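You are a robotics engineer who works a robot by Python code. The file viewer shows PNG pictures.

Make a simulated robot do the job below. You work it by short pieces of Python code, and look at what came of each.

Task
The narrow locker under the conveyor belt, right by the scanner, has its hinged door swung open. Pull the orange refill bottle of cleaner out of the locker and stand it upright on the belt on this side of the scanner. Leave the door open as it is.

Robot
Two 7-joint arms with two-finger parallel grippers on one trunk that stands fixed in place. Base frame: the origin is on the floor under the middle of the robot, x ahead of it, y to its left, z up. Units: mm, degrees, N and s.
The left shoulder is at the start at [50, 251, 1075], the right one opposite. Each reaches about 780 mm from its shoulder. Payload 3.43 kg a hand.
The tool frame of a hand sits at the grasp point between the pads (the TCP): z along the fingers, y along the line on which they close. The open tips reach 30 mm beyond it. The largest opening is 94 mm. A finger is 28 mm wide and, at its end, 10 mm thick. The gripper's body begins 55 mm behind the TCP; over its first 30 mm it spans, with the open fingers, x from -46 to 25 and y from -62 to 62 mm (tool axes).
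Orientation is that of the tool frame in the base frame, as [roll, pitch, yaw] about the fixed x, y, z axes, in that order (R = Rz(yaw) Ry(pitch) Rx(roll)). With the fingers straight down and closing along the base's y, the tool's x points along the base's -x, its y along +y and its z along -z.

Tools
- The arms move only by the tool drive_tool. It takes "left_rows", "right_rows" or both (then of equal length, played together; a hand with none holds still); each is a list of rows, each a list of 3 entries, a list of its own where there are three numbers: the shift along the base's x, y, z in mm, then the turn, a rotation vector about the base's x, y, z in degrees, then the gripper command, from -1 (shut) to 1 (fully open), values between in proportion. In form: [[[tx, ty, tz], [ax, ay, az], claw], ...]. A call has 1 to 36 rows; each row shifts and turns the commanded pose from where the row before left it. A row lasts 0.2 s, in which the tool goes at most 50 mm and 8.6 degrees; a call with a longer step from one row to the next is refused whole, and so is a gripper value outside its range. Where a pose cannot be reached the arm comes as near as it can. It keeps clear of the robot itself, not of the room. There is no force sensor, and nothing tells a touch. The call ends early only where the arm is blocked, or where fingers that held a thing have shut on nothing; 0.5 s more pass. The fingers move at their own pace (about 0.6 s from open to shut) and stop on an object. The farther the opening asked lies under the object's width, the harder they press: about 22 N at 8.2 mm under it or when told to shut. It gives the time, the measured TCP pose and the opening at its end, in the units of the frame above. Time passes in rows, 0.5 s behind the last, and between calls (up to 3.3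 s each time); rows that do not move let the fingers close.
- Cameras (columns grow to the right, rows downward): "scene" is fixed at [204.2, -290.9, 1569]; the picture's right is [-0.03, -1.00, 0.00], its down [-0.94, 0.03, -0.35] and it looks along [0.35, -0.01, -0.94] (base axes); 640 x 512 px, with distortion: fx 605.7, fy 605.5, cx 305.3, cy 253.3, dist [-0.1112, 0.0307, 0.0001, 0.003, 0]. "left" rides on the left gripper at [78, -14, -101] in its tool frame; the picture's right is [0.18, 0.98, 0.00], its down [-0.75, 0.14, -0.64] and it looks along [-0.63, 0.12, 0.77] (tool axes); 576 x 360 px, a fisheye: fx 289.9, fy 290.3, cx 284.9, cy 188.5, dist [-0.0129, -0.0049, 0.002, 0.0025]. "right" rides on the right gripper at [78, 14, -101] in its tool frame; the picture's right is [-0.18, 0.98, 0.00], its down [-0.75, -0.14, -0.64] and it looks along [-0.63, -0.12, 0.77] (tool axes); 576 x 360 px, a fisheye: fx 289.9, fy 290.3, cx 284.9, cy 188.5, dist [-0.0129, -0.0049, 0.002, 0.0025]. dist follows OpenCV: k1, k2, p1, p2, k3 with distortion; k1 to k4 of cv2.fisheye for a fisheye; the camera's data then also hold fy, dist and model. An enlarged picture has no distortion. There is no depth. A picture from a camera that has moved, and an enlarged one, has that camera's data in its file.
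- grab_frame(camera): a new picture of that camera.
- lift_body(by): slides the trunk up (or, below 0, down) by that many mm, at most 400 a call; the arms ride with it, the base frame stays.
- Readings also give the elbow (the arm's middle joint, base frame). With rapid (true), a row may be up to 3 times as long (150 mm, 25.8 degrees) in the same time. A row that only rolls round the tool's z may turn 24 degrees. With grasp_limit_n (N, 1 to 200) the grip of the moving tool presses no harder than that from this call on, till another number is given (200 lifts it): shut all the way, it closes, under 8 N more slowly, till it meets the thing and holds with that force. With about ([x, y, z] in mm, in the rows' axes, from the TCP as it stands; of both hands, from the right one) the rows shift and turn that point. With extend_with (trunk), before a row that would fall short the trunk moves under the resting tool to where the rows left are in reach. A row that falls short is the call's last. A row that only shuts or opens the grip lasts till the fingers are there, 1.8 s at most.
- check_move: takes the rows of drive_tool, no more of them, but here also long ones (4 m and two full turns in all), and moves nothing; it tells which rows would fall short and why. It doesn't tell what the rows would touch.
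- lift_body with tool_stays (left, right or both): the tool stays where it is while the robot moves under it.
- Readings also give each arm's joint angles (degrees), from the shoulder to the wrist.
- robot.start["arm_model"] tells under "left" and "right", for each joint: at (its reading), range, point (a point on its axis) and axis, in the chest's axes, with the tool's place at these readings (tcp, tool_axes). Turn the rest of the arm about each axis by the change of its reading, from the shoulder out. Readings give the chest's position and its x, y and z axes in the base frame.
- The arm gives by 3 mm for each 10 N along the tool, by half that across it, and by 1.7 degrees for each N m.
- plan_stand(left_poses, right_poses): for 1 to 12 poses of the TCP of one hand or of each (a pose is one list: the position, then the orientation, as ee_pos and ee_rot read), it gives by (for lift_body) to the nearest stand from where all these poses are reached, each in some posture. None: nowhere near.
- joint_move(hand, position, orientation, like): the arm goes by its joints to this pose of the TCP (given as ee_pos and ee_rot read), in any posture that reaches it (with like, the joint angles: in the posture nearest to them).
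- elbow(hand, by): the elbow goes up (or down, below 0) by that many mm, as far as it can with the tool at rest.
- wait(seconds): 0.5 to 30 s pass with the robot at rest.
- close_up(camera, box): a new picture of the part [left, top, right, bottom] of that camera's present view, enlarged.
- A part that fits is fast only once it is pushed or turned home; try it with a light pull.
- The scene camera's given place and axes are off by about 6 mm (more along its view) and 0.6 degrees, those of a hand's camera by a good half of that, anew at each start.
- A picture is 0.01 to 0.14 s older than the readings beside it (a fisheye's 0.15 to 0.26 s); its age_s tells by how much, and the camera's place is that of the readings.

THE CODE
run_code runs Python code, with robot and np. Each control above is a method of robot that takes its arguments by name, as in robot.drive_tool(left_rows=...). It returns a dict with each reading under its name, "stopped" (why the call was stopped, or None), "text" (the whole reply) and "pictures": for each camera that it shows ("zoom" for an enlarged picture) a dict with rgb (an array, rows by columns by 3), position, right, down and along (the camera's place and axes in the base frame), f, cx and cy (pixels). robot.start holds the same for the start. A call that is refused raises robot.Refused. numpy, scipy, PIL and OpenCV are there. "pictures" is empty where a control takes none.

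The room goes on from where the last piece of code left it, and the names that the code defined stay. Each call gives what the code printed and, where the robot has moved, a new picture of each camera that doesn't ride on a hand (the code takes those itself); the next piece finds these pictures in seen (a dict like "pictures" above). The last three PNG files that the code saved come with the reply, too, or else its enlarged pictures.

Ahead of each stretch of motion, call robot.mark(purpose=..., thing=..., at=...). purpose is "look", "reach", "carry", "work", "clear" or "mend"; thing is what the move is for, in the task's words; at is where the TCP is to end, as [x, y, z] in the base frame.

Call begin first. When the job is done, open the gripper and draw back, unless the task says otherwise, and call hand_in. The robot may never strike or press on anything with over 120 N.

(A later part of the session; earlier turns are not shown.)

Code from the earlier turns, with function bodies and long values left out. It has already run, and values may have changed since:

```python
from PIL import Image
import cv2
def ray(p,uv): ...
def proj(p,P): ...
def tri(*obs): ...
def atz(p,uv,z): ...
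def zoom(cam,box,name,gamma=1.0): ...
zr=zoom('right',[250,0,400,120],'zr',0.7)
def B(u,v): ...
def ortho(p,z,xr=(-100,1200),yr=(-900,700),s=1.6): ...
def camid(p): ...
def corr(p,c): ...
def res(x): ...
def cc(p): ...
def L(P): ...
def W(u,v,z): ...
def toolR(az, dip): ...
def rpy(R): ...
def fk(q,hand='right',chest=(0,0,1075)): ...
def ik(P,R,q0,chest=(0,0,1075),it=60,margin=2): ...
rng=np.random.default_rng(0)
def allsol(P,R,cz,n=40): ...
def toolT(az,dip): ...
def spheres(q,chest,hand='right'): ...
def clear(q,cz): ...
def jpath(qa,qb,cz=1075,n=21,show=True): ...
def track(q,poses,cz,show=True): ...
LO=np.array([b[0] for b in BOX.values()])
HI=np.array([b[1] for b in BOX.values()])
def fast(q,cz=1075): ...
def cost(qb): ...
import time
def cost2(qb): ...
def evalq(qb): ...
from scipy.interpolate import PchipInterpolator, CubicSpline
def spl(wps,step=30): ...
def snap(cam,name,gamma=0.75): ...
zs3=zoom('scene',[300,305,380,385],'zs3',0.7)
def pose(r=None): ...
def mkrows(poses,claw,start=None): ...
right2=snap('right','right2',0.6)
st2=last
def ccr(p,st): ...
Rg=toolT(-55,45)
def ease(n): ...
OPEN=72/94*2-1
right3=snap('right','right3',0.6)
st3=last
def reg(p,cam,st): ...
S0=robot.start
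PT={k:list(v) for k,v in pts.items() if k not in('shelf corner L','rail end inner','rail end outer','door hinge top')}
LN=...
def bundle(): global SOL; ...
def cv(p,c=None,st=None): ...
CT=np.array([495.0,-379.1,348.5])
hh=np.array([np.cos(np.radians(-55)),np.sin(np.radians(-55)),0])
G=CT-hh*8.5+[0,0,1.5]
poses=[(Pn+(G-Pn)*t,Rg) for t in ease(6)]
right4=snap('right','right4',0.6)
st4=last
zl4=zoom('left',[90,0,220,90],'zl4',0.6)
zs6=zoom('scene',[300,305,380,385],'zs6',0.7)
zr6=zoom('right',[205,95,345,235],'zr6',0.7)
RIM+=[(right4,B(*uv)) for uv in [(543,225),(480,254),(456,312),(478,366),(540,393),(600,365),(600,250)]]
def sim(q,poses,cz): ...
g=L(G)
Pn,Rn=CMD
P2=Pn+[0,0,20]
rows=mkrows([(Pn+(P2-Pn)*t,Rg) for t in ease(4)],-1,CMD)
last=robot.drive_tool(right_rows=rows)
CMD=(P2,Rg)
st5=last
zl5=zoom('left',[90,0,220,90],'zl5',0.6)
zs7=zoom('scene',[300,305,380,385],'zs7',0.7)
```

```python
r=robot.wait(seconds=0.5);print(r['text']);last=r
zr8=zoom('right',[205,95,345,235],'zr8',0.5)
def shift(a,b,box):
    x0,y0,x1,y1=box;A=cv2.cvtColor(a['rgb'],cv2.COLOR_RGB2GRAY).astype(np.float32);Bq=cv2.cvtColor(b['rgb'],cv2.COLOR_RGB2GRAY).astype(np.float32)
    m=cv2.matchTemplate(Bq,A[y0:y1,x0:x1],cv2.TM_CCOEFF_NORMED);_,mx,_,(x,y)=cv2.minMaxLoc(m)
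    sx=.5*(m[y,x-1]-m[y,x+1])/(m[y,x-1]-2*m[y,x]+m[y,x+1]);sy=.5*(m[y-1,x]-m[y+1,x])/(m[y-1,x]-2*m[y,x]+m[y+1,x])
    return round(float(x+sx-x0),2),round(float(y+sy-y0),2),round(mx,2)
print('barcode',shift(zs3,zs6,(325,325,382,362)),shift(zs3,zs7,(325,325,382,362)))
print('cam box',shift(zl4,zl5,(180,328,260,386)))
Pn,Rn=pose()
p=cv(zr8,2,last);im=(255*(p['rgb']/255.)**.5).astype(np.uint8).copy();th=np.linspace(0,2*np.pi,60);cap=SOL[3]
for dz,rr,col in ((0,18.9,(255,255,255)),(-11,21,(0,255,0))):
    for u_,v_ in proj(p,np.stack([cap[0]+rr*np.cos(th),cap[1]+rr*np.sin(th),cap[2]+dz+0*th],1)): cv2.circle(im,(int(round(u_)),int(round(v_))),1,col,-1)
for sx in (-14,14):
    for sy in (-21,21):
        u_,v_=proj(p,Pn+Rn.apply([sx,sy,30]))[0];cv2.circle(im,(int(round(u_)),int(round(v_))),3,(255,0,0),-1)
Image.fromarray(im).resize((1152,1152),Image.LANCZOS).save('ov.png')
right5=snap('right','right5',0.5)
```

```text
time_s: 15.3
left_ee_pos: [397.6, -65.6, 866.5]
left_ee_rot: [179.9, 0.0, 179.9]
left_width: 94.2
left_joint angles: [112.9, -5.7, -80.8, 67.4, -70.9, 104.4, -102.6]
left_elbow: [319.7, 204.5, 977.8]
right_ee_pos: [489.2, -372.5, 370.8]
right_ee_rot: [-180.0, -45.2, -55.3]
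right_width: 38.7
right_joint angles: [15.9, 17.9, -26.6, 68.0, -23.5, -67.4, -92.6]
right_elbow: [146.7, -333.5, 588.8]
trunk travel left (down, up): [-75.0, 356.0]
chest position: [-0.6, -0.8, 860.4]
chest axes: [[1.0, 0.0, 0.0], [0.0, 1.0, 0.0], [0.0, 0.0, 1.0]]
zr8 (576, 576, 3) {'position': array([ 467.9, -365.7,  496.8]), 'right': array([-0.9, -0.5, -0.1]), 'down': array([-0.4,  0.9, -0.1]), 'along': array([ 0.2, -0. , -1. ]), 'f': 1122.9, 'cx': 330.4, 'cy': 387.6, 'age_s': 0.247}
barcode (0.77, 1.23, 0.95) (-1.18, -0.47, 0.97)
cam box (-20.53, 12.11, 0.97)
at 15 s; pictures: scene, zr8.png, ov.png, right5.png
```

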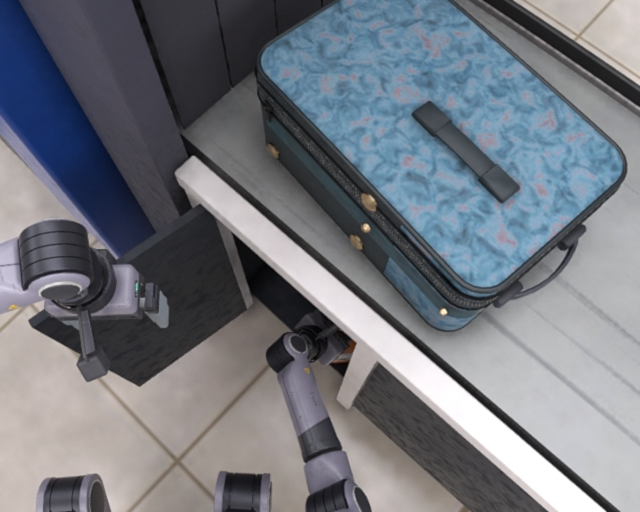

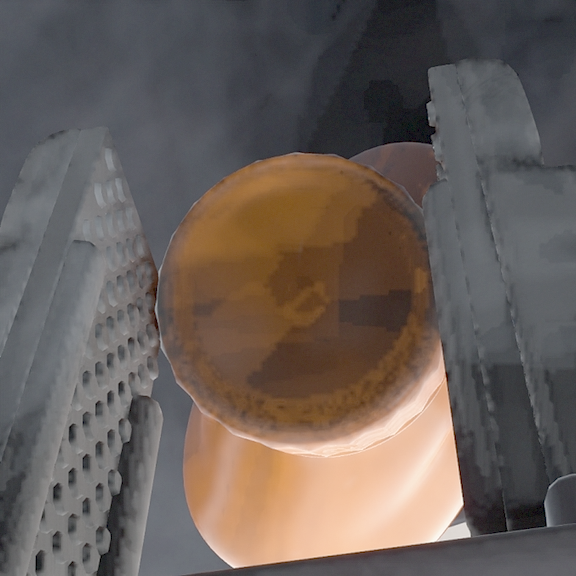

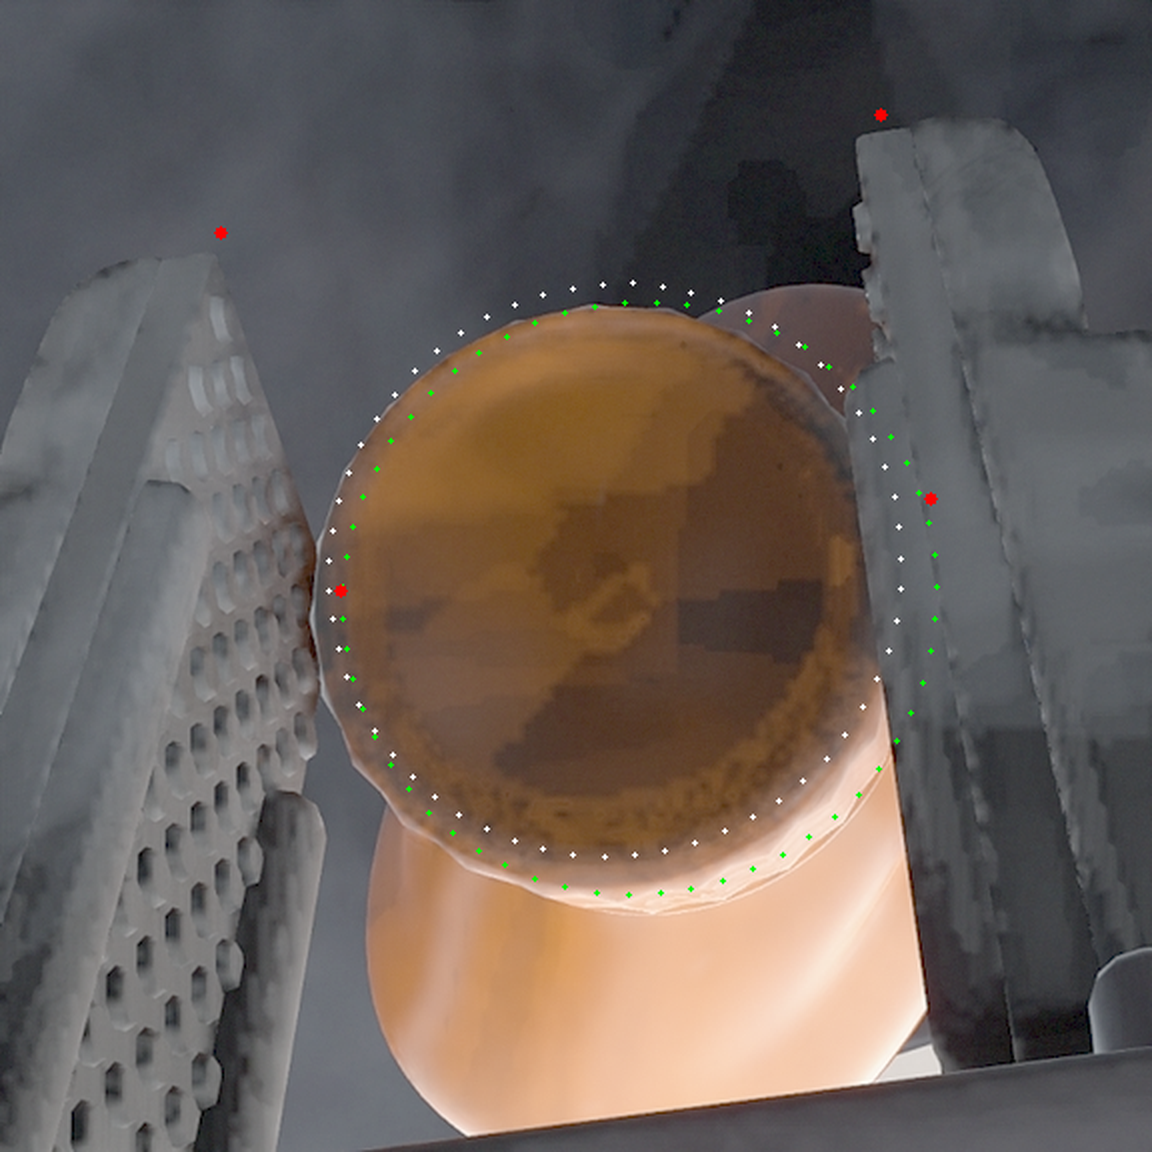

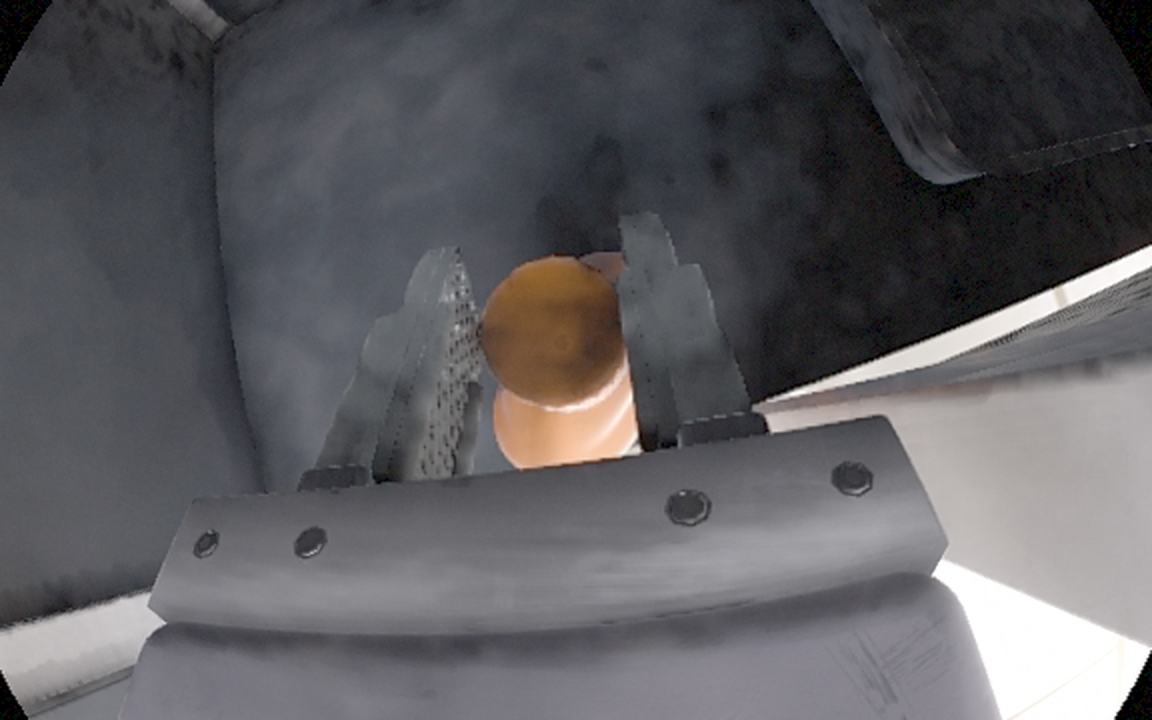

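```python
zl6=zoom('left',[90,0,220,90],'zl6',0.6);zs8=zoom('scene',[300,305,380,385],'zs8',0.7)
print('cam box',shift(zl4,zl5,(180,328,260,386)),shift(zl4,zl6,(180,328,260,386)),'post',shift(zl4,zl6,(425,120,480,205)))
print('wrist',shift(zl4,zl5,(320,270,400,370)),shift(zl4,zl6,(320,270,400,370)))
p=cv(zl6,1,st2)
for loc in ([82,14,-115],[45,0,-190]):
    X=G+Rg.apply(loc);print(proj(p,X),proj(p,X+[0,0,20])-proj(p,X))
print('scene screws',shift(zs6,zs7,(300,210,372,280)),shift(zs6,zs8,(300,210,372,280)));X=G+Rg.apply([25,45,-58]);print(proj(cv(zs3),X),proj(cv(zs3),X+[0,0,20])-proj(cv(zs3),X))
print('barcode',shift(zs3,zs8,(325,325,382,362)))
for st in (st3,st4,st5,last): print(fk(np.array(st['right_joint angles']),'right',st['chest position'])[0],st['right_ee_pos'])
print([k for k in dir(robot) if not k.startswith('_')])
```

```text
zl6 (576, 576, 3) {'position': array([321.3, -78.9, 966.6]), 'right': array([-0.2,  1. , -0. ]), 'down': array([0.8, 0.1, 0.6]), 'along': array([ 0.6,  0.1, -0.8]), 'f': 757.3, 'cx': 755.7, 'cy': 789.3, 'age_s': 0.22}
zs8 (512, 640, 3) {'position': array([ 204.2, -290.9, 1569. ]), 'right': array([-0., -1.,  0.]), 'down': array([-0.9,  0. , -0.3]), 'along': array([ 0.3, -0. , -0.9]), 'f': 3838.0, 'cx': 99.3, 'cy': -328.2, 'age_s': 0.069}
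cam box (-20.53, 12.11, 0.97) (-20.46, 9.32, 0.96) post (-0.19, 0.03, 0.97)
wrist (-19.93, 8.12, 0.96) (-18.95, 5.96, 0.96)
[[227.3 367.1]] [[-20.1   7.9]]
[[331.4 335.4]] [[-17.7   7.3]]
scene screws (-299.52, 19.0, 0.79) (8.71, -11.72, 0.87)
[[374.3 259.8]] [[  4.2 -13.7]]
barcode (-0.88, 0.78, 0.96)
[ 456.7 -333.6  397.5] [457.9, -332.8, 396.9]
[ 486.9 -372.3  350.1] [488.3, -373.0, 349.8]
[ 488.6 -373.7  369.7] [489.9, -372.5, 369.6]
[ 488.3 -373.8  370.2] [489.2, -372.5, 370.8]
['Refused', 'start']
at 15 s; pictures: zl6.png, zs8.png
```

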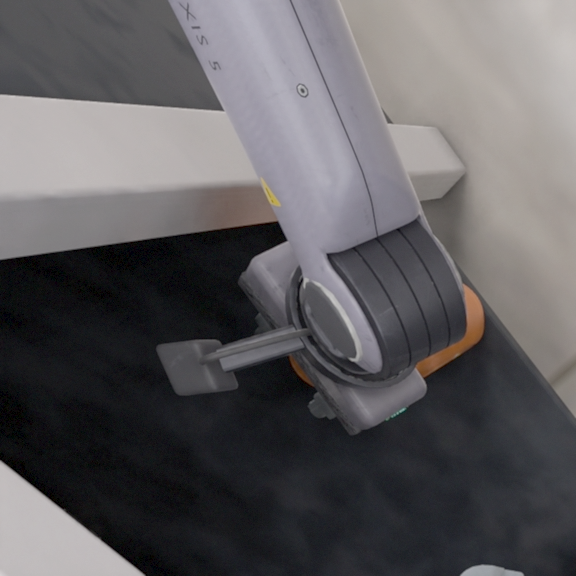

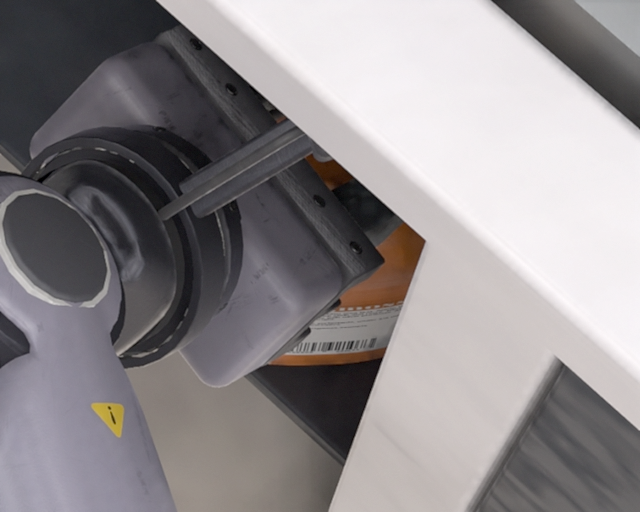

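```python
G=G+[-1.0,-0.6,-0.5]
def cl(w): return w/94*2-1
HOLD=cl(20);Z3=[0,0,0]
Pn,Rn=CMD
rows=[[Z3,Z3,cl(56)]]+mkrows([(Pn+(G-Pn)*t,Rg) for t in ease(3)],cl(56),CMD)+[[Z3,Z3,HOLD],[Z3,Z3,HOLD]]
robot.mark(purpose='mend',thing='orange refill bottle of cleaner',at=[float(x) for x in G])
last=robot.drive_tool(right_rows=rows);print(last['text']);CMD=(G,Rg)
st6=last;zr9=zoom('right',[205,95,345,235],'zr9',0.7);zs9=zoom('scene',[300,305,380,385],'zs9',0.7)
print('barcode',shift(zs3,zs9,(325,325,382,362)))
```

```text
time_s: 17.9
left_ee_pos: [397.6, -65.6, 866.5]
left_ee_rot: [179.9, 0.0, 179.9]
left_width: 94.2
left_joint angles: [112.9, -5.7, -80.8, 67.4, -70.9, 104.4, -102.6]
left_elbow: [319.7, 204.5, 977.8]
right_ee_pos: [489.0, -371.8, 349.1]
right_ee_rot: [179.9, -45.1, -55.2]
right_width: 38.7
right_joint angles: [16.9, 16.6, -27.5, 62.4, -24.9, -63.9, -90.0]
right_elbow: [149.5, -327.4, 590.8]
right joints allow a turn about the tool's z of: [90.0, -140.0]
trunk travel left (down, up): [-75.0, 356.0]
chest position: [-0.6, -0.8, 860.4]
chest axes: [[1.0, 0.0, 0.0], [0.0, 1.0, 0.0], [0.0, 0.0, 1.0]]
zr9 (576, 576, 3) {'position': array([ 466.9, -367.2,  475.9]), 'right': array([-0.9, -0.5, -0.1]), 'down': array([-0.4,  0.9, -0.1]), 'along': array([ 0.2, -0. , -1. ]), 'f': 1122.9, 'cx': 330.4, 'cy': 387.6, 'age_s': 0.246}
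zs9 (512, 640, 3) {'position': array([ 204.2, -290.9, 1569. ]), 'right': array([-0., -1.,  0.]), 'down': array([-0.9,  0. , -0.3]), 'along': array([ 0.3, -0. , -0.9]), 'f': 3838.0, 'cx': 99.3, 'cy': -328.2, 'age_s': 0.068}
barcode (0.09, 1.79, 0.96)
at 18 s; pictures: scene, zr9.png, zs9.png
```

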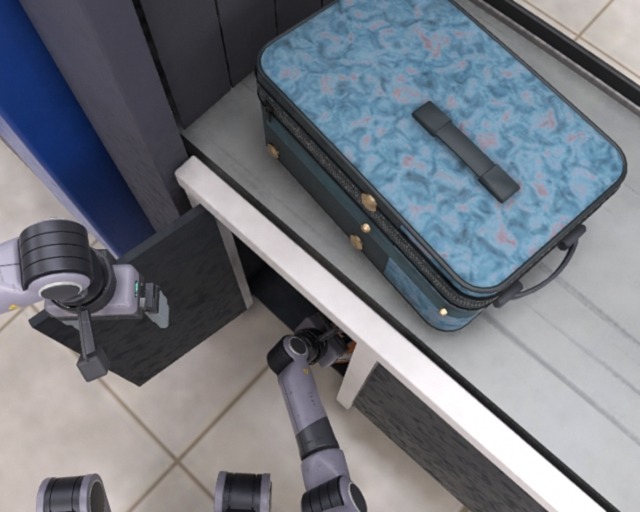

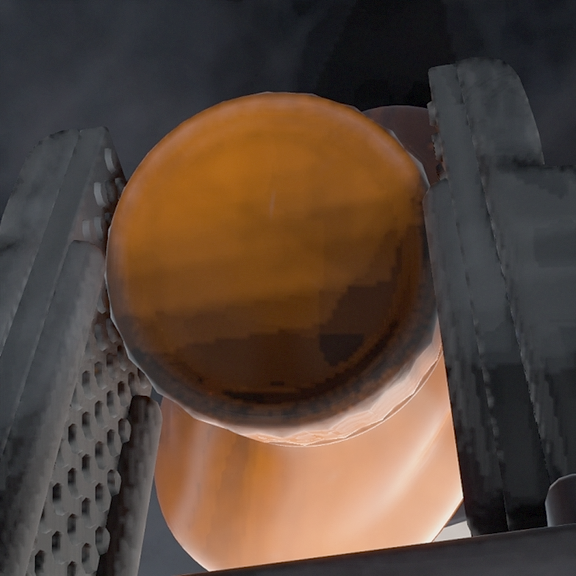

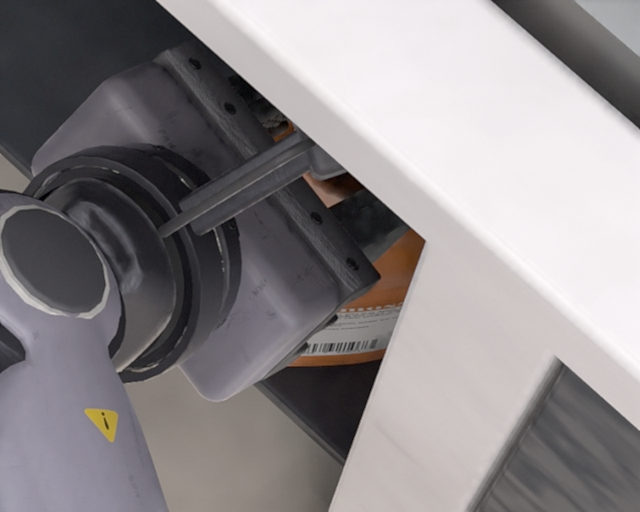

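```python
zl7=robot.close_up(camera='left',box=[90,0,220,90])['pictures']['zoom']
Pn,Rn=CMD;P2=Pn+[0,0,16]
rows=mkrows([(Pn+(P2-Pn)*t,Rg) for t in ease(4)],HOLD,CMD)
robot.mark(purpose='carry',thing='orange refill bottle of cleaner',at=[float(x) for x in W(-285,700,1000)])
last=robot.drive_tool(right_rows=rows);print(last['text']);CMD=(P2,Rg)
st7=last;zr10=zoom('right',[205,95,345,235],'zr10',0.7);zl8=zoom('left',[90,0,220,90],'zl8',0.6);zs10=zoom('scene',[300,305,380,385],'zs10',0.7)
print('barcode',shift(zs9,zs10,(325,325,382,362)),'cap',shift(zr9,zr10,(100,80,420,450)),'cam',shift(zl7,zl8,(180,328,260,386)))
```

```text
time_s: 19.9
left_ee_pos: [398.0, -66.0, 866.2]
left_ee_rot: [179.9, -0.1, 179.9]
left_width: 94.2
left_joint angles: [113.0, -5.7, -80.8, 67.4, -70.9, 104.5, -102.6]
left_elbow: [319.7, 204.5, 977.8]
right_ee_pos: [489.6, -372.9, 366.2]
right_ee_rot: [-180.0, -44.9, -55.1]
right_width: 38.9
right_joint angles: [16.2, 17.8, -26.8, 67.0, -23.3, -67.0, -92.4]
right_elbow: [147.0, -333.6, 591.5]
right joints allow a turn about the tool's z of: [90.0, -140.0]
trunk travel left (down, up): [-75.0, 356.0]
chest position: [-0.1, -1.2, 860.4]
chest axes: [[1.0, 0.0, -0.0008], [0.0, 1.0, 0.0006], [0.0008, -0.0006, 1.0]]
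zr10 (576, 576, 3) {'position': array([ 467.3, -367.4,  492. ]), 'right': array([-0.9, -0.5, -0.1]), 'down': array([-0.4,  0.9, -0.1]), 'along': array([ 0.2, -0. , -1. ]), 'f': 1122.9, 'cx': 330.4, 'cy': 387.6, 'age_s': 0.218}
zl8 (576, 576, 3) {'position': array([321.8, -79.4, 966.4]), 'right': array([-0.2,  1. , -0. ]), 'down': array([0.8, 0.1, 0.6]), 'along': array([ 0.6,  0.1, -0.8]), 'f': 757.3, 'cx': 755.7, 'cy': 789.3, 'age_s': 0.224}
zs10 (512, 640, 3) {'position': array([ 204.2, -290.9, 1569. ]), 'right': array([-0., -1.,  0.]), 'down': array([-0.9,  0. , -0.3]), 'along': array([ 0.3, -0. , -0.9]), 'f': 3838.0, 'cx': 99.3, 'cy': -328.2, 'age_s': 0.073}
barcode (1.04, -9.23, 0.95) cap (-0.04, -0.06, 1.0) cam (-16.67, 6.33, 0.97)
at 20 s; pictures: scene, zr10.png, zl8.png, zs10.png
```

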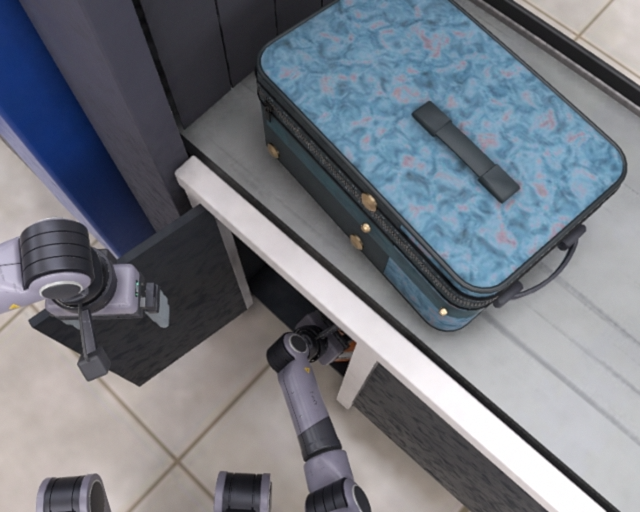

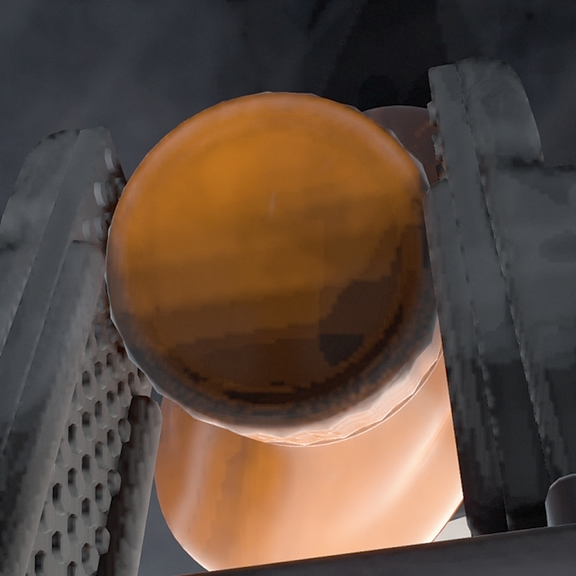

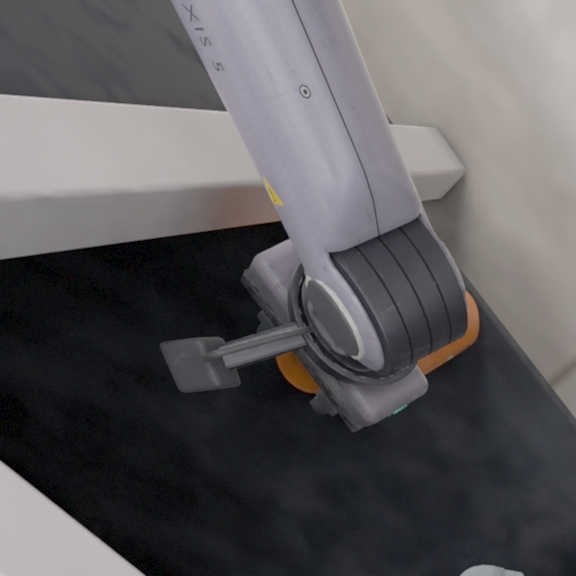

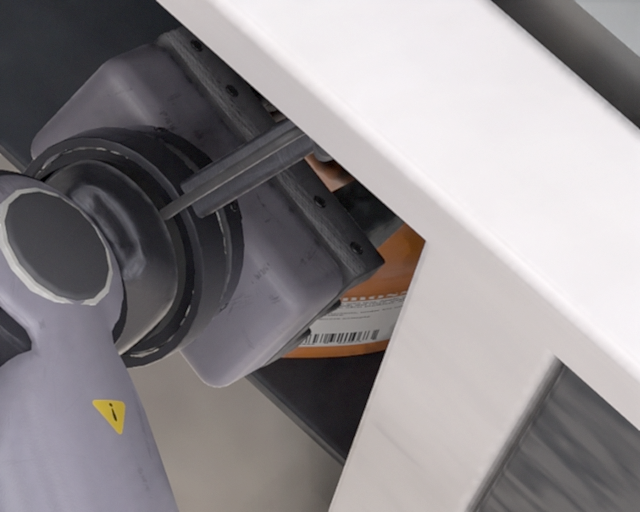

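```python
def bclear(P,R):
    c=P+R.apply([6,0,6]);pts_=np.array([c+[0,0,dz] for dz in np.linspace(-258,-70,6)]);l=L(pts_)
    dh=np.linalg.norm(np.maximum(0,np.maximum(LO[None,:,:2]-l[:,None,:2],l[:,None,:2]-HI[None,:,:2])),axis=2)-57
    dz=np.maximum(0,np.maximum(LO[None,:,2]-l[:,None,2],l[:,None,2]-HI[None,:,2]))
    d=np.where(dz>0,np.hypot(np.maximum(dh,0),dz),dh)
    return d[:,:6].min()
g=L(CMD[0]);qn=np.array(last['right_joint angles'])
def P_(w): return [(W(*x[:3]),toolT(x[3],45)) for x in w]
def build(x):
    u1,az1,u2,az2,u3,az3,az4,az5,az6,az7,cz1=x
    w1=[(*g,-55),(g[0]+16,560,g[2]+14,-54),(g[0]+(u1-g[0])*.75,495,420,-55+(az1+55)*.45),(u1,442,480,az1)]
    w2=[(u1,442,480+cz1-860,az1),(u2,442,985,az2),(u3,470,1040,az3),(0,520,1045,az4),(-110,530,1045,az5),(-225,580,1045,az6),(-290,700,1030,az7)]
    return w1,w2,cz1
def score(x,step=30):
    w1,w2,cz1=build(x)
    Q1,e1,C1=sim(qn,P_(spl(w1,step)),860);p2=P_(spl(w2,step));Q2,e2,C2=sim(Q1[-1],p2,cz1)
    dq=np.diff(Q2,axis=0)
    s=np.sqrt((dq**2).sum())*3+3000*max(e1,e2)+4*max(0,Q2[:,3].max()-139)+3*max(0,-Q2[:,5].min()-108)+max(0,-Q2[:,6].min()-160)*2+max(0,80-C2[:,1].min())+max(0,45-C2[:,0].min())
    return s,Q2,C2,min(bclear(*p) for p in p2),max(e1,e2)
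x=np.array([135,-15,135,-20,105,-35,-52,-65,-60,-55,1210.]);bs=score(x)[0];print(bs)
t0=time.time();n=0
while time.time()-t0<50:
    y=x+rng.normal(size=11)*np.array([8,6,8,6,8,5,5,5,5,6,0])*(rng.random(11)<.5);y[[0,2,4]]=np.minimum(y[[0,2,4]],170);n+=1
    s_=score(y)[0]
    if s_<bs: x,bs=y,s_
s_,Q2,C2,bc,e=score(x);print(n,x,s_,C2.min(0),bc,e);print(Q2)
```

```text
441.435963503724
987 [ 153.6  -38.7   95.9  -39.3   66.7  -42.8  -67.2  -85.3 -106.3 -102.  1210. ] 151.95004758029293 [ 77.5  76.4 -26.2] 17.281754252252483 5.672414681783869e-05
[[   7.    12.8  -39.   105.5  -29.6  -92.2 -105.5]
 [   7.1   13.8  -38.   111.7  -28.7  -96.9 -108.8]
 [   7.5   14.6  -37.   117.4  -28.  -101.5 -112.1]
 [   8.4   15.2  -35.9  122.6  -27.3 -106.2 -115.2]
 [   9.7   15.6  -34.8  127.5  -26.6 -110.9 -118.4]
 [   8.2   10.8  -29.8  131.9  -31.  -112.8 -127.6]
 [   6.5    2.4  -23.9  135.8  -38.  -112.5 -140.1]
 [   8.7   -5.6  -17.6  138.3  -43.5 -112.6 -152.3]
 [  12.2   -9.3  -11.9  139.1  -46.  -112.9 -159.6]
 [  14.1   -9.3   -7.3  138.2  -47.6 -113.  -159.8]
 [  16.9   -9.8   -2.1  135.1  -52.4 -112.8 -157.7]
 [  18.7   -9.6    2.4  133.3  -56.3 -113.  -155.7]
 [  18.8   -9.3    6.4  134.3  -58.3 -112.9 -155.8]
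 [  18.6   -8.4   10.6  135.9  -58.9 -113.  -156.6]
 [  18.5   -7.2   15.4  137.3  -58.7 -112.9 -157.6]
 [  18.8   -5.4   20.2  137.7  -58.1 -113.  -157.9]
 [  19.9   -3.2   25.4  136.3  -58.1 -112.9 -157.2]
 [  21.5   -0.3   30.7  133.2  -58.1 -112.5 -155.6]
 [  23.3    2.9   35.4  129.3  -57.6 -111.6 -154. ]
 [  24.8    5.9   39.3  125.5  -56.1 -110.1 -153.3]
 [  25.8    8.6   42.4  121.9  -53.3 -108.1 -153.5]
 [  27.    11.5   44.9  117.1  -50.6 -105.4 -153.2]
 [  28.5   14.5   46.8  111.2  -48.  -102.1 -152.4]
 [  30.2   17.6   48.   104.3  -45.6  -98.4 -151.6]
 [  32.2   20.9   48.5   96.8  -43.   -94.2 -150.9]]
at 20 s; pictures: none, as the robot has not moved
```

```python
def score2(x):
    s,Q2,C2,bc,e=score(x)
    return s+3*max(0,40-C2[:,2].min())+3*max(0,15-Q2[:,1].min())+3*max(0,28-bc),Q2,C2,bc,e
RES=[]
for x in [np.array([135,-15,135,-20,105,-35,-52,-65,-60,-55,1210.]),np.array([135,-10,135,-15,105,-25,-55,-75,-85,-85,1210.])]:
    bs=score2(x)[0];t0=time.time()
    while time.time()-t0<27:
        y=x+rng.normal(size=11)*np.array([8,6,8,6,8,5,5,5,5,6,0])*(rng.random(11)<.5);y[[0,2,4]]=np.minimum(y[[0,2,4]],170)
        s_=score2(y)[0]
        if s_<bs: x,bs=y,s_
    s_,Q2,C2,bc,e=score2(x);print(x,s_,C2.min(0),bc,e);print(Q2);RES.append(x)
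```

```text
[ 159.9    7.   148.2    1.4  118.9  -17.8  -51.4  -76.1  -87.5  -81.3 1210. ] 262.96323428263423 [67.3 78.9 87.3] 15.361288600840467 9.203188604778328e-05
[[   7.1   38.   -43.1  115.3   -0.8  -59.8 -129.9]
 [   8.8   39.4  -41.9  120.5    2.4  -65.3 -130.9]
 [  10.8   40.1  -40.5  125.2    5.3  -71.  -131.5]
 [  13.1   40.3  -39.   129.2    7.9  -76.9 -131.7]
 [  15.7   39.9  -37.5  132.7   10.2  -83.1 -131.6]
 [  18.6   39.1  -36.   135.6   12.3  -89.6 -131.2]
 [  22.4   37.3  -34.4  137.9   13.4  -97.9 -129.7]
 [  27.1   34.7  -32.5  138.5   12.1 -109.  -125.9]
 [  36.8   42.6  -41.   138.2   18.1 -113.  -110.5]
 [  47.7   51.7  -52.6  138.3   26.1 -112.9  -94.9]
 [  55.1   58.3  -60.2  138.8   31.4 -113.   -84.7]
 [  60.8   64.   -66.3  139.4   35.7 -113.   -76.9]
 [  67.1   69.   -73.2  140.    39.5 -113.   -70. ]
 [  76.6   73.2  -83.7  140.7   43.5 -113.   -62.9]
 [  87.8   77.   -95.8  141.2   47.1 -113.   -56.8]
 [  98.7   81.1 -107.3  141.6   49.2 -113.   -53.3]
 [ 109.2   86.3 -117.9  141.9   49.  -113.   -53.5]
 [ 104.7   92.7 -112.6  141.4   46.8 -113.   -57.2]
 [ 105.1   98.9 -111.9  139.8   44.6 -111.8  -61.8]
 [ 105.2  104.  -110.8  137.1   42.5 -109.6  -66.8]
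 [ 105.2  107.6 -109.7  133.8   40.9 -106.6  -71.8]
 [ 105.1  109.9 -108.7  130.1   39.8 -102.9  -76.5]
 [ 104.9  110.8 -108.2  125.3   39.   -98.3  -81. ]
 [ 104.9  110.6 -108.2  119.3   38.6  -93.1  -85.2]
 [ 104.9  109.2 -108.7  112.5   38.7  -87.1  -89.5]
 [ 104.9  107.  -109.5  105.    39.5  -80.4  -94.1]]
[ 138.3   -4.5  113.   -13.8  118.4  -17.7  -48.1  -75.   -88.   -89.3 1210. ] 263.4608436455018 [70.5 78.2 75.5] 15.28019995326143 0.004208398106305987
[[   2.4   34.6  -40.4  117.5   -9.6  -68.  -122. ]
 [   2.5   35.9  -38.6  123.5   -7.8  -74.  -122.5]
 [   3.4   36.4  -36.9  128.7   -5.9  -80.3 -123.2]
 [   5.2   36.2  -35.4  133.1   -4.2  -86.8 -124. ]
 [   8.    35.1  -34.   136.6   -2.5  -93.7 -124.9]
 [  11.7   33.3  -32.9  139.3   -0.9 -100.9 -126. ]
 [  16.9   31.   -31.5  140.8    1.2 -108.2 -127.4]
 [  26.8   34.4  -32.7  139.6    9.5 -113.  -123. ]
 [  33.5   39.6  -36.8  137.8   15.6 -113.  -115.7]
 [  38.3   46.5  -41.4  137.8   20.6 -113.  -106.3]
 [  43.9   55.2  -47.6  138.9   26.6 -112.9  -94.8]
 [  48.7   63.   -53.1  140.3   31.6 -113.   -84.8]
 [  54.3   69.4  -59.7  141.3   36.  -113.   -76.3]
 [  64.2   74.4  -70.7  141.9   40.4 -113.   -68. ]
 [  77.9   78.4  -85.4  142.    44.8 -113.   -60.4]
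 [  90.8   82.4  -99.1  142.    47.6 -113.   -55.7]
 [  97.    87.3 -105.4  142.    47.9 -113.   -55.3]
 [  97.3   93.3 -105.3  141.6   46.6 -112.3  -57.7]
 [  97.5   98.9 -104.9  139.8   45.1 -110.6  -61.4]
 [  97.6  103.6 -104.2  136.9   43.7 -108.2  -65.5]
 [  97.6  106.8 -103.5  133.5   42.5 -105.2  -69.7]
 [  97.6  108.7 -103.   129.7   41.6 -101.7  -73.7]
 [  97.5  109.2 -102.8  124.5   41.   -97.8  -77.3]
 [  97.5  108.3 -103.   118.2   40.8  -93.7  -80.4]
 [  97.5  106.1 -103.6  110.8   40.9  -89.4  -83.1]
 [  97.4  102.6 -104.5  102.5   41.6  -84.9  -85.6]]
at 20 s; pictures: none, as the robot has not moved
```

```python
def timed(wps,n,kaz=2.5):
    w=np.array(wps,float);dd=np.diff(w,axis=0);dd[:,3]*=kaz;d=np.r_[0,np.cumsum(np.linalg.norm(dd,axis=1))]
    t=(np.arange(n)+.5)/n;v=np.minimum(1,np.minimum(t,1-t)/.22);s=np.cumsum(v)/v.sum()
    return PchipInterpolator(d,w)(s*d[-1])
w1=[(*g,-55),(g[0]+20,560,g[2]+16,-54),(122,495,420,-33),(145,442,480,0)]
poses=P_(timed(w1,15));rows=mkrows(poses,HOLD,CMD)
Q1,e1,C1=sim(qn,poses,860)
print([round(bclear(*p)) for p in poses],C1.min(0),e1,Q1[-1],max(np.linalg.norm(r[0]) for r in rows),max(np.linalg.norm(r[1]) for r in rows))
w2=[(145,442,830,0),(135,442,990,-5),(112,470,1047,-20),(0,520,1050,-52),(-110,536,1050,-77),(-230,582,1045,-87),(-295,700,1030,-85)]
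p2=P_(timed(w2,21));Q2,e2,C2=sim(Q1[-1],p2,1210);print([round(bclear(*p)) for p in p2],C2.min(0),e2)
chk=robot.check_move(right_rows=mkrows(poses+[(p-[0,0,350],R) for p,R in p2],HOLD,CMD))['text'];print(chk)
assert 'every row' in chk
robot.mark(purpose='carry',thing='orange refill bottle of cleaner',at=[float(x) for x in W(-295,700,1000)])
last=robot.drive_tool(right_rows=rows);print(last['text']);CMD=poses[-1]
st8=last;zr11=zoom('right',[205,95,345,235],'zr11',0.7);print('cap',shift(zr9,zr11,(100,80,420,450)))
left6=snap('left','left6',0.7);right6=snap('right','right6',0.7)
```

```text
[17, 21, 28, 35, 42, 48, 55, 63, 72, 82, 91, 101, 107, 111, 112] [  8.5 211.3  51. ] 6.531355542729979e-05 [   4.    36.4  -41.5  117.    -6.3  -64.7 -124.6] 21.78861754824658 6.642740308740277
[29, 29, 29, 29, 29, 26, 35, 40, 41, 41, 32, 28, 23, 12, 18, 37, 33, 28, 25, 23, 22] [74.  80.9 86.8] 7.702180288695536e-05
every row is in reach
time_s: 23.9
left_ee_pos: [398.0, -65.8, 866.1]
left_ee_rot: [179.9, -0.1, 179.9]
left_width: 94.2
left_joint angles: [113.0, -5.7, -80.8, 67.4, -70.9, 104.5, -102.6]
left_elbow: [319.7, 204.5, 977.8]
right_ee_pos: [415.5, -210.2, 477.1]
right_ee_rot: [179.8, -45.1, 0.1]
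right_width: 38.9
right_joint angles: [3.8, 36.6, -41.6, 116.8, -6.8, -64.4, -124.2]
right_elbow: [81.3, -418.0, 614.3]
right joints allow a turn about the tool's z of: [90.0, -120.0]
trunk travel left (down, up): [-75.0, 356.0]
chest position: [-0.2, -1.0, 860.2]
chest axes: [[1.0, 0.0, -0.0008], [0.0, 1.0, 0.0004], [0.0008, -0.0004, 1.0]]
zr11 (576, 576, 3) {'position': array([ 398.7, -224.2,  604.7]), 'right': array([-0.1, -1. , -0.1]), 'down': array([-1. ,  0.1, -0.1]), 'along': array([ 0.1,  0.1, -1. ]), 'f': 1122.9, 'cx': 330.4, 'cy': 387.6, 'age_s': 0.249}
cap (2.8, 4.51, 0.37)
at 24 s; pictures: scene, zr11.png, left6.png, right6.png
```

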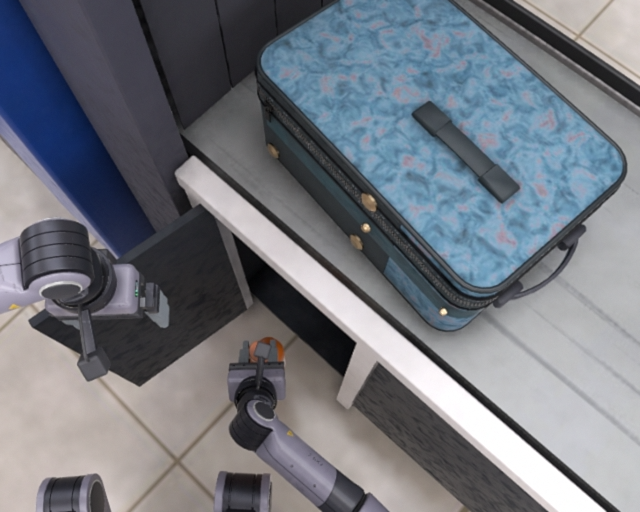

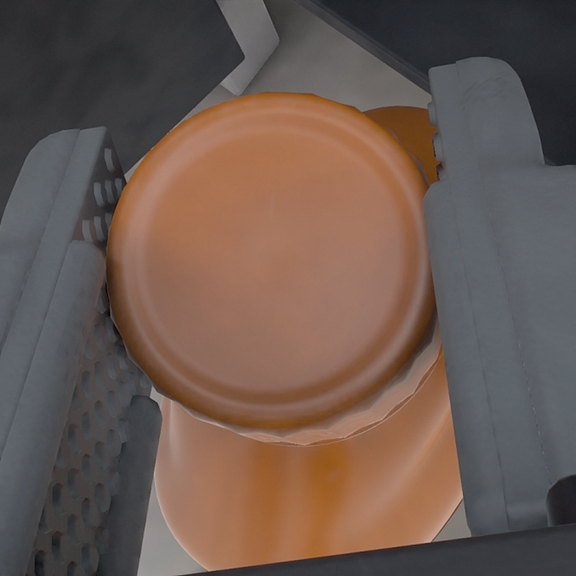

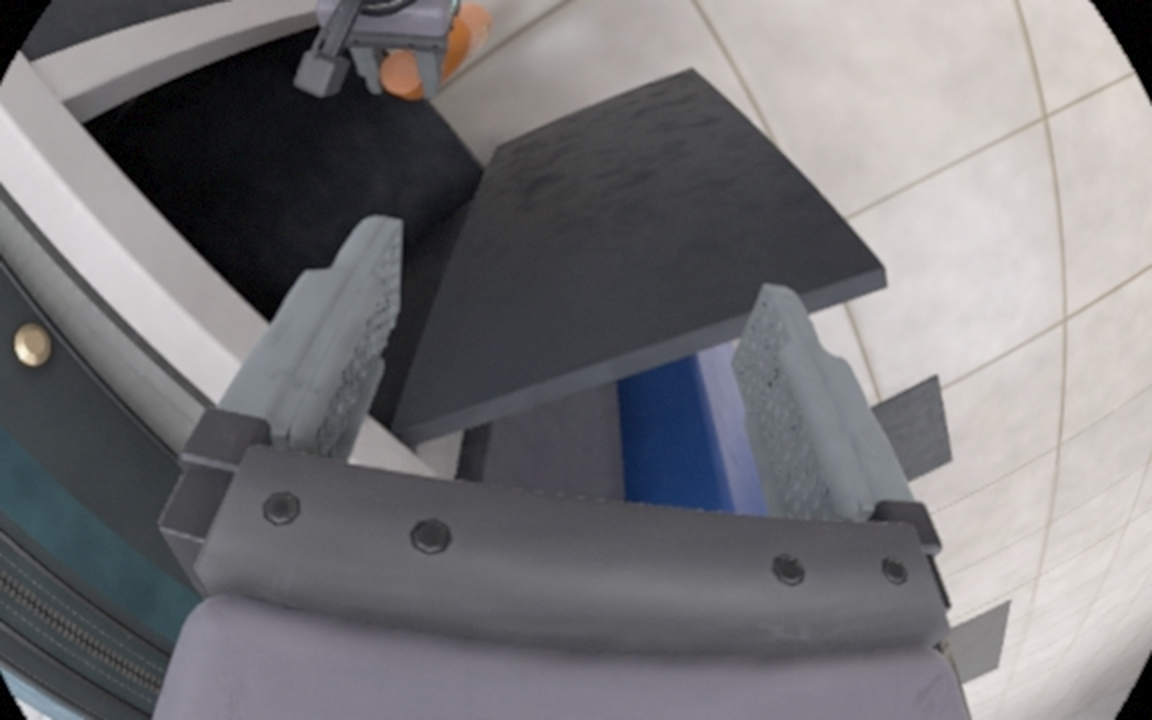

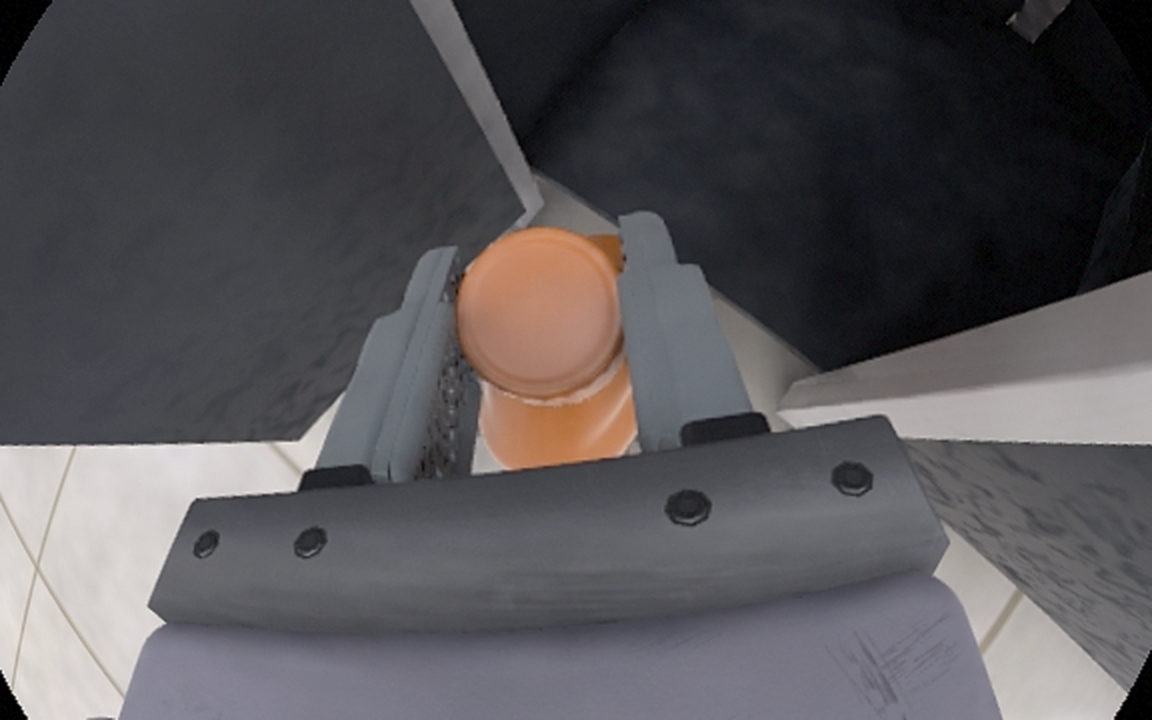

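```python
zr12=zoom('right',[230,0,350,120],'zr12',0.45);zl9=zoom('left',[180,50,260,135],'zl9',0.45);zs11=zoom('scene',[235,250,300,315],'zs11',0.45)
reg(zr12,2,st8);reg(right6,2,st8);reg(zl9,1,st8);reg(zs11,0,S0)
```

```text
zr12 (576, 576, 3) {'position': array([ 398.7, -224.2,  604.7]), 'right': array([-0.1, -1. , -0.1]), 'down': array([-1. ,  0.1, -0.1]), 'along': array([ 0.1,  0.1, -1. ]), 'f': 1062.7, 'cx': 264.4, 'cy': 831.7, 'age_s': 0.249}
zl9 (576, 576, 3) {'position': array([321.8, -79.2, 966.3]), 'right': array([-0.2,  1. , -0. ]), 'down': array([0.8, 0.1, 0.6]), 'along': array([ 0.6,  0.1, -0.8]), 'f': 1598.7, 'cx': 689.5, 'cy': 875.1, 'age_s': 0.221}
zs11 (512, 640, 3) {'position': array([ 204.2, -290.9, 1569. ]), 'right': array([-0., -1.,  0.]), 'down': array([-0.9,  0. , -0.3]), 'along': array([ 0.3, -0. , -0.9]), 'f': 4754.5, 'cx': 617.6, 'cy': 25.6, 'age_s': 0.071}
at 24 s; pictures: zr12.png, zl9.png, zs11.png
```

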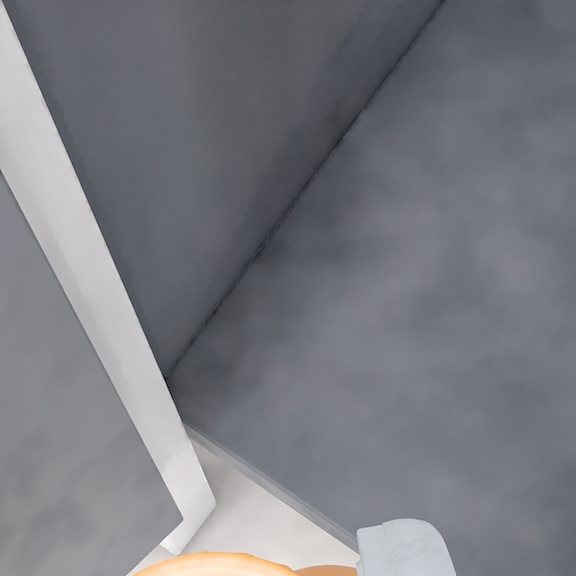

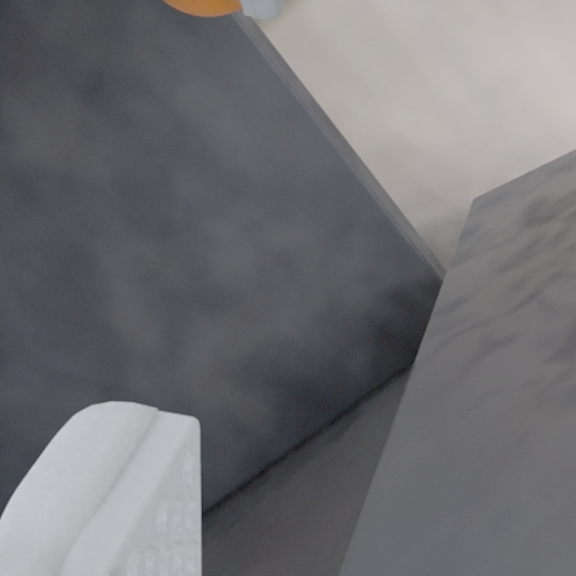

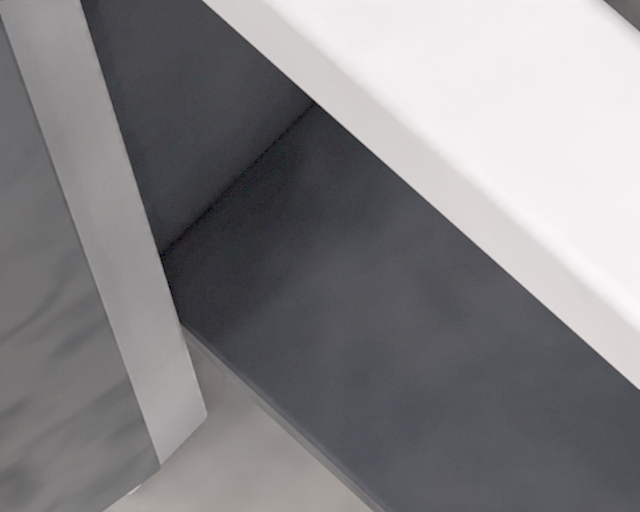

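```python
LN['shelf']+=[(zr12,(186,421)),(zr12,(357,539)),(zl9,(231,16)),(zl9,(441,282)),(zs11,(184,323)),(zs11,(387,511))]
PT['postL foot']=[(zs11,(207,414)),(zr,(342,402)),(zr12,(216,505))]
PT['door bottom free']+=[(right6,B(298,441))]
PT['door hinge bot']+=[(zr12,(183,519)),(zs11,(161,467)),(zl9,(472,199))]
PT['far post']=[(right2,B(849,191)),(right3,B(249,10)),(right4,B(221,19))]
bundle()
obs=[(zr12,(166,379)),(zr12,(444,0)),(zl9,(413,364)),(zl9,(203,515)),(zs11,(162,255)),(zs11,(314,103)),(right3,B(229,100)),(right3,B(246,330)),(right4,B(202,120)),(right4,B(225,390)),(right5,B(212,140))]
reg(right5,2,st5)
for z in (80,90,100,110,120): print(z,np.array([L(atz(cv(p),uv,z))[0] for p,uv in obs]))
print([L(atz(cv(p),uv,100))[1].round() for p,uv in obs])
```

```text
38.79491249853855 [[-2.83, -0.31, 1.99, 0.28, -0.04, -0.34], [-1.29, -1.38, -1.02, -0.49, -0.27, 0.05], [4.99, 3.82, -0.35, 0.43, 0.19, 0.11]] [0.3]
postR foot FL [ 10.7 535.9   0.1]
postR foot FR [-27.6 536.1  -0. ]
postL foot [346.8 575.1   0. ]
door bottom free [378.8 220.5  93.5]
door top free [378.4 219.6 706.6]
door hinge bot [321.9 539.3  89. ]
stud1 [ 91.2 624.  919. ]
stud2 [ 87.2 622.1 849.5]
stud3 [ 97.4 623.3 779. ]
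tile [801.7 150.8   0. ]
label TL [ 90.2 571.9 218.7]
label BL [ 90.  571.5 137.5]
barcode L [ 71.  582.6 147.7]
rail inner [382.7 571.1 754.9]
rail outer [384.4 531.7 751.9]
rail low [383.5 530.9 712.3]
far post [ 333.1 1106.9  116.9]
shelf [575.1 104.1] [1.5 6.6]
belt [584.5 750.9] [1.4 2. ]
railin [572.5 750.9] [1.4 2.1]
cap [ 495.1 -379.   348.7   19.1] [ 79.9 618.4 348.7] [1.4 1.  2.8 0.4]
80 [378.8 380.2 373.7 373.6 374.  374.  383.3 391.6 386.8 390.9 389.6]
90 [373.8 375.1 371.4 371.3 371.  371.  376.3 384.4 378.7 382.7 381.8]
100 [368.7 370.1 369.1 368.9 368.1 368.1 369.2 377.1 370.5 374.4 373.9]
110 [363.7 365.  366.7 366.6 365.1 365.1 362.1 369.9 362.4 366.2 366.1]
120 [358.7 360.  364.4 364.3 362.2 362.2 355.  362.6 354.2 357.9 358.3]
[np.float64(590.0), np.float64(824.0), np.float64(619.0), np.float64(784.0), np.float64(589.0), np.float64(660.0), np.float64(992.0), np.float64(722.0), np.float64(992.0), np.float64(713.0), np.float64(978.0)]
at 24 s; pictures: none, as the robot has not moved
```

```python
robot.mark(purpose='carry',thing='orange refill bottle of cleaner',at=[float(x) for x in W(-295,700,996)])
last=robot.lift_body(by=350);print(last['text']);CMD=(CMD[0]+[0,0,350],CMD[1]);print(CMD[0])
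st9=last;zr13=zoom('right',[205,95,345,235],'zr13',0.7);right7=snap('right','right7',0.8);zs12=zoom('scene',[190,250,350,380],'zs12',0.8)
```

```text
time_s: 28.6
left_ee_pos: [398.0, -64.9, 1214.8]
left_ee_rot: [179.9, -0.1, 179.9]
left_width: 94.2
left_joint angles: [112.9, -5.7, -80.9, 67.6, -70.9, 104.3, -102.4]
left_elbow: [321.5, 204.3, 1325.7]
right_ee_pos: [414.3, -209.2, 827.4]
right_ee_rot: [179.7, -45.0, 0.2]
right_width: 38.9
right_joint angles: [3.6, 36.5, -41.5, 116.9, -6.8, -64.6, -124.4]
right_elbow: [79.3, -419.5, 962.6]
trunk travel left (down, up): [-425.0, 6.0]
chest position: [1.6, -1.0, 1209.5]
chest axes: [[1.0, 0.0, -0.0008], [0.0, 1.0, 0.0004], [0.0008, -0.0004, 1.0]]
[ 415.8 -208.6  830. ]
zr13 (576, 576, 3) {'position': array([ 398.8, -222.7,  955. ]), 'right': array([-0.1, -1. , -0.1]), 'down': array([-1. ,  0.1, -0.1]), 'along': array([ 0.1,  0.1, -1. ]), 'f': 1122.9, 'cx': 330.4, 'cy': 387.6, 'age_s': 0.23}
zs12 (512, 640, 3) {'position': array([ 204.2, -290.9, 1569. ]), 'right': array([-0., -1.,  0.]), 'down': array([-0.9,  0. , -0.3]), 'along': array([ 0.3, -0. , -0.9]), 'f': 2359.7, 'cx': 459.7, 'cy': 13.0, 'age_s': 0.085}
at 29 s; pictures: scene, zr13.png, right7.png, zs12.png
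```

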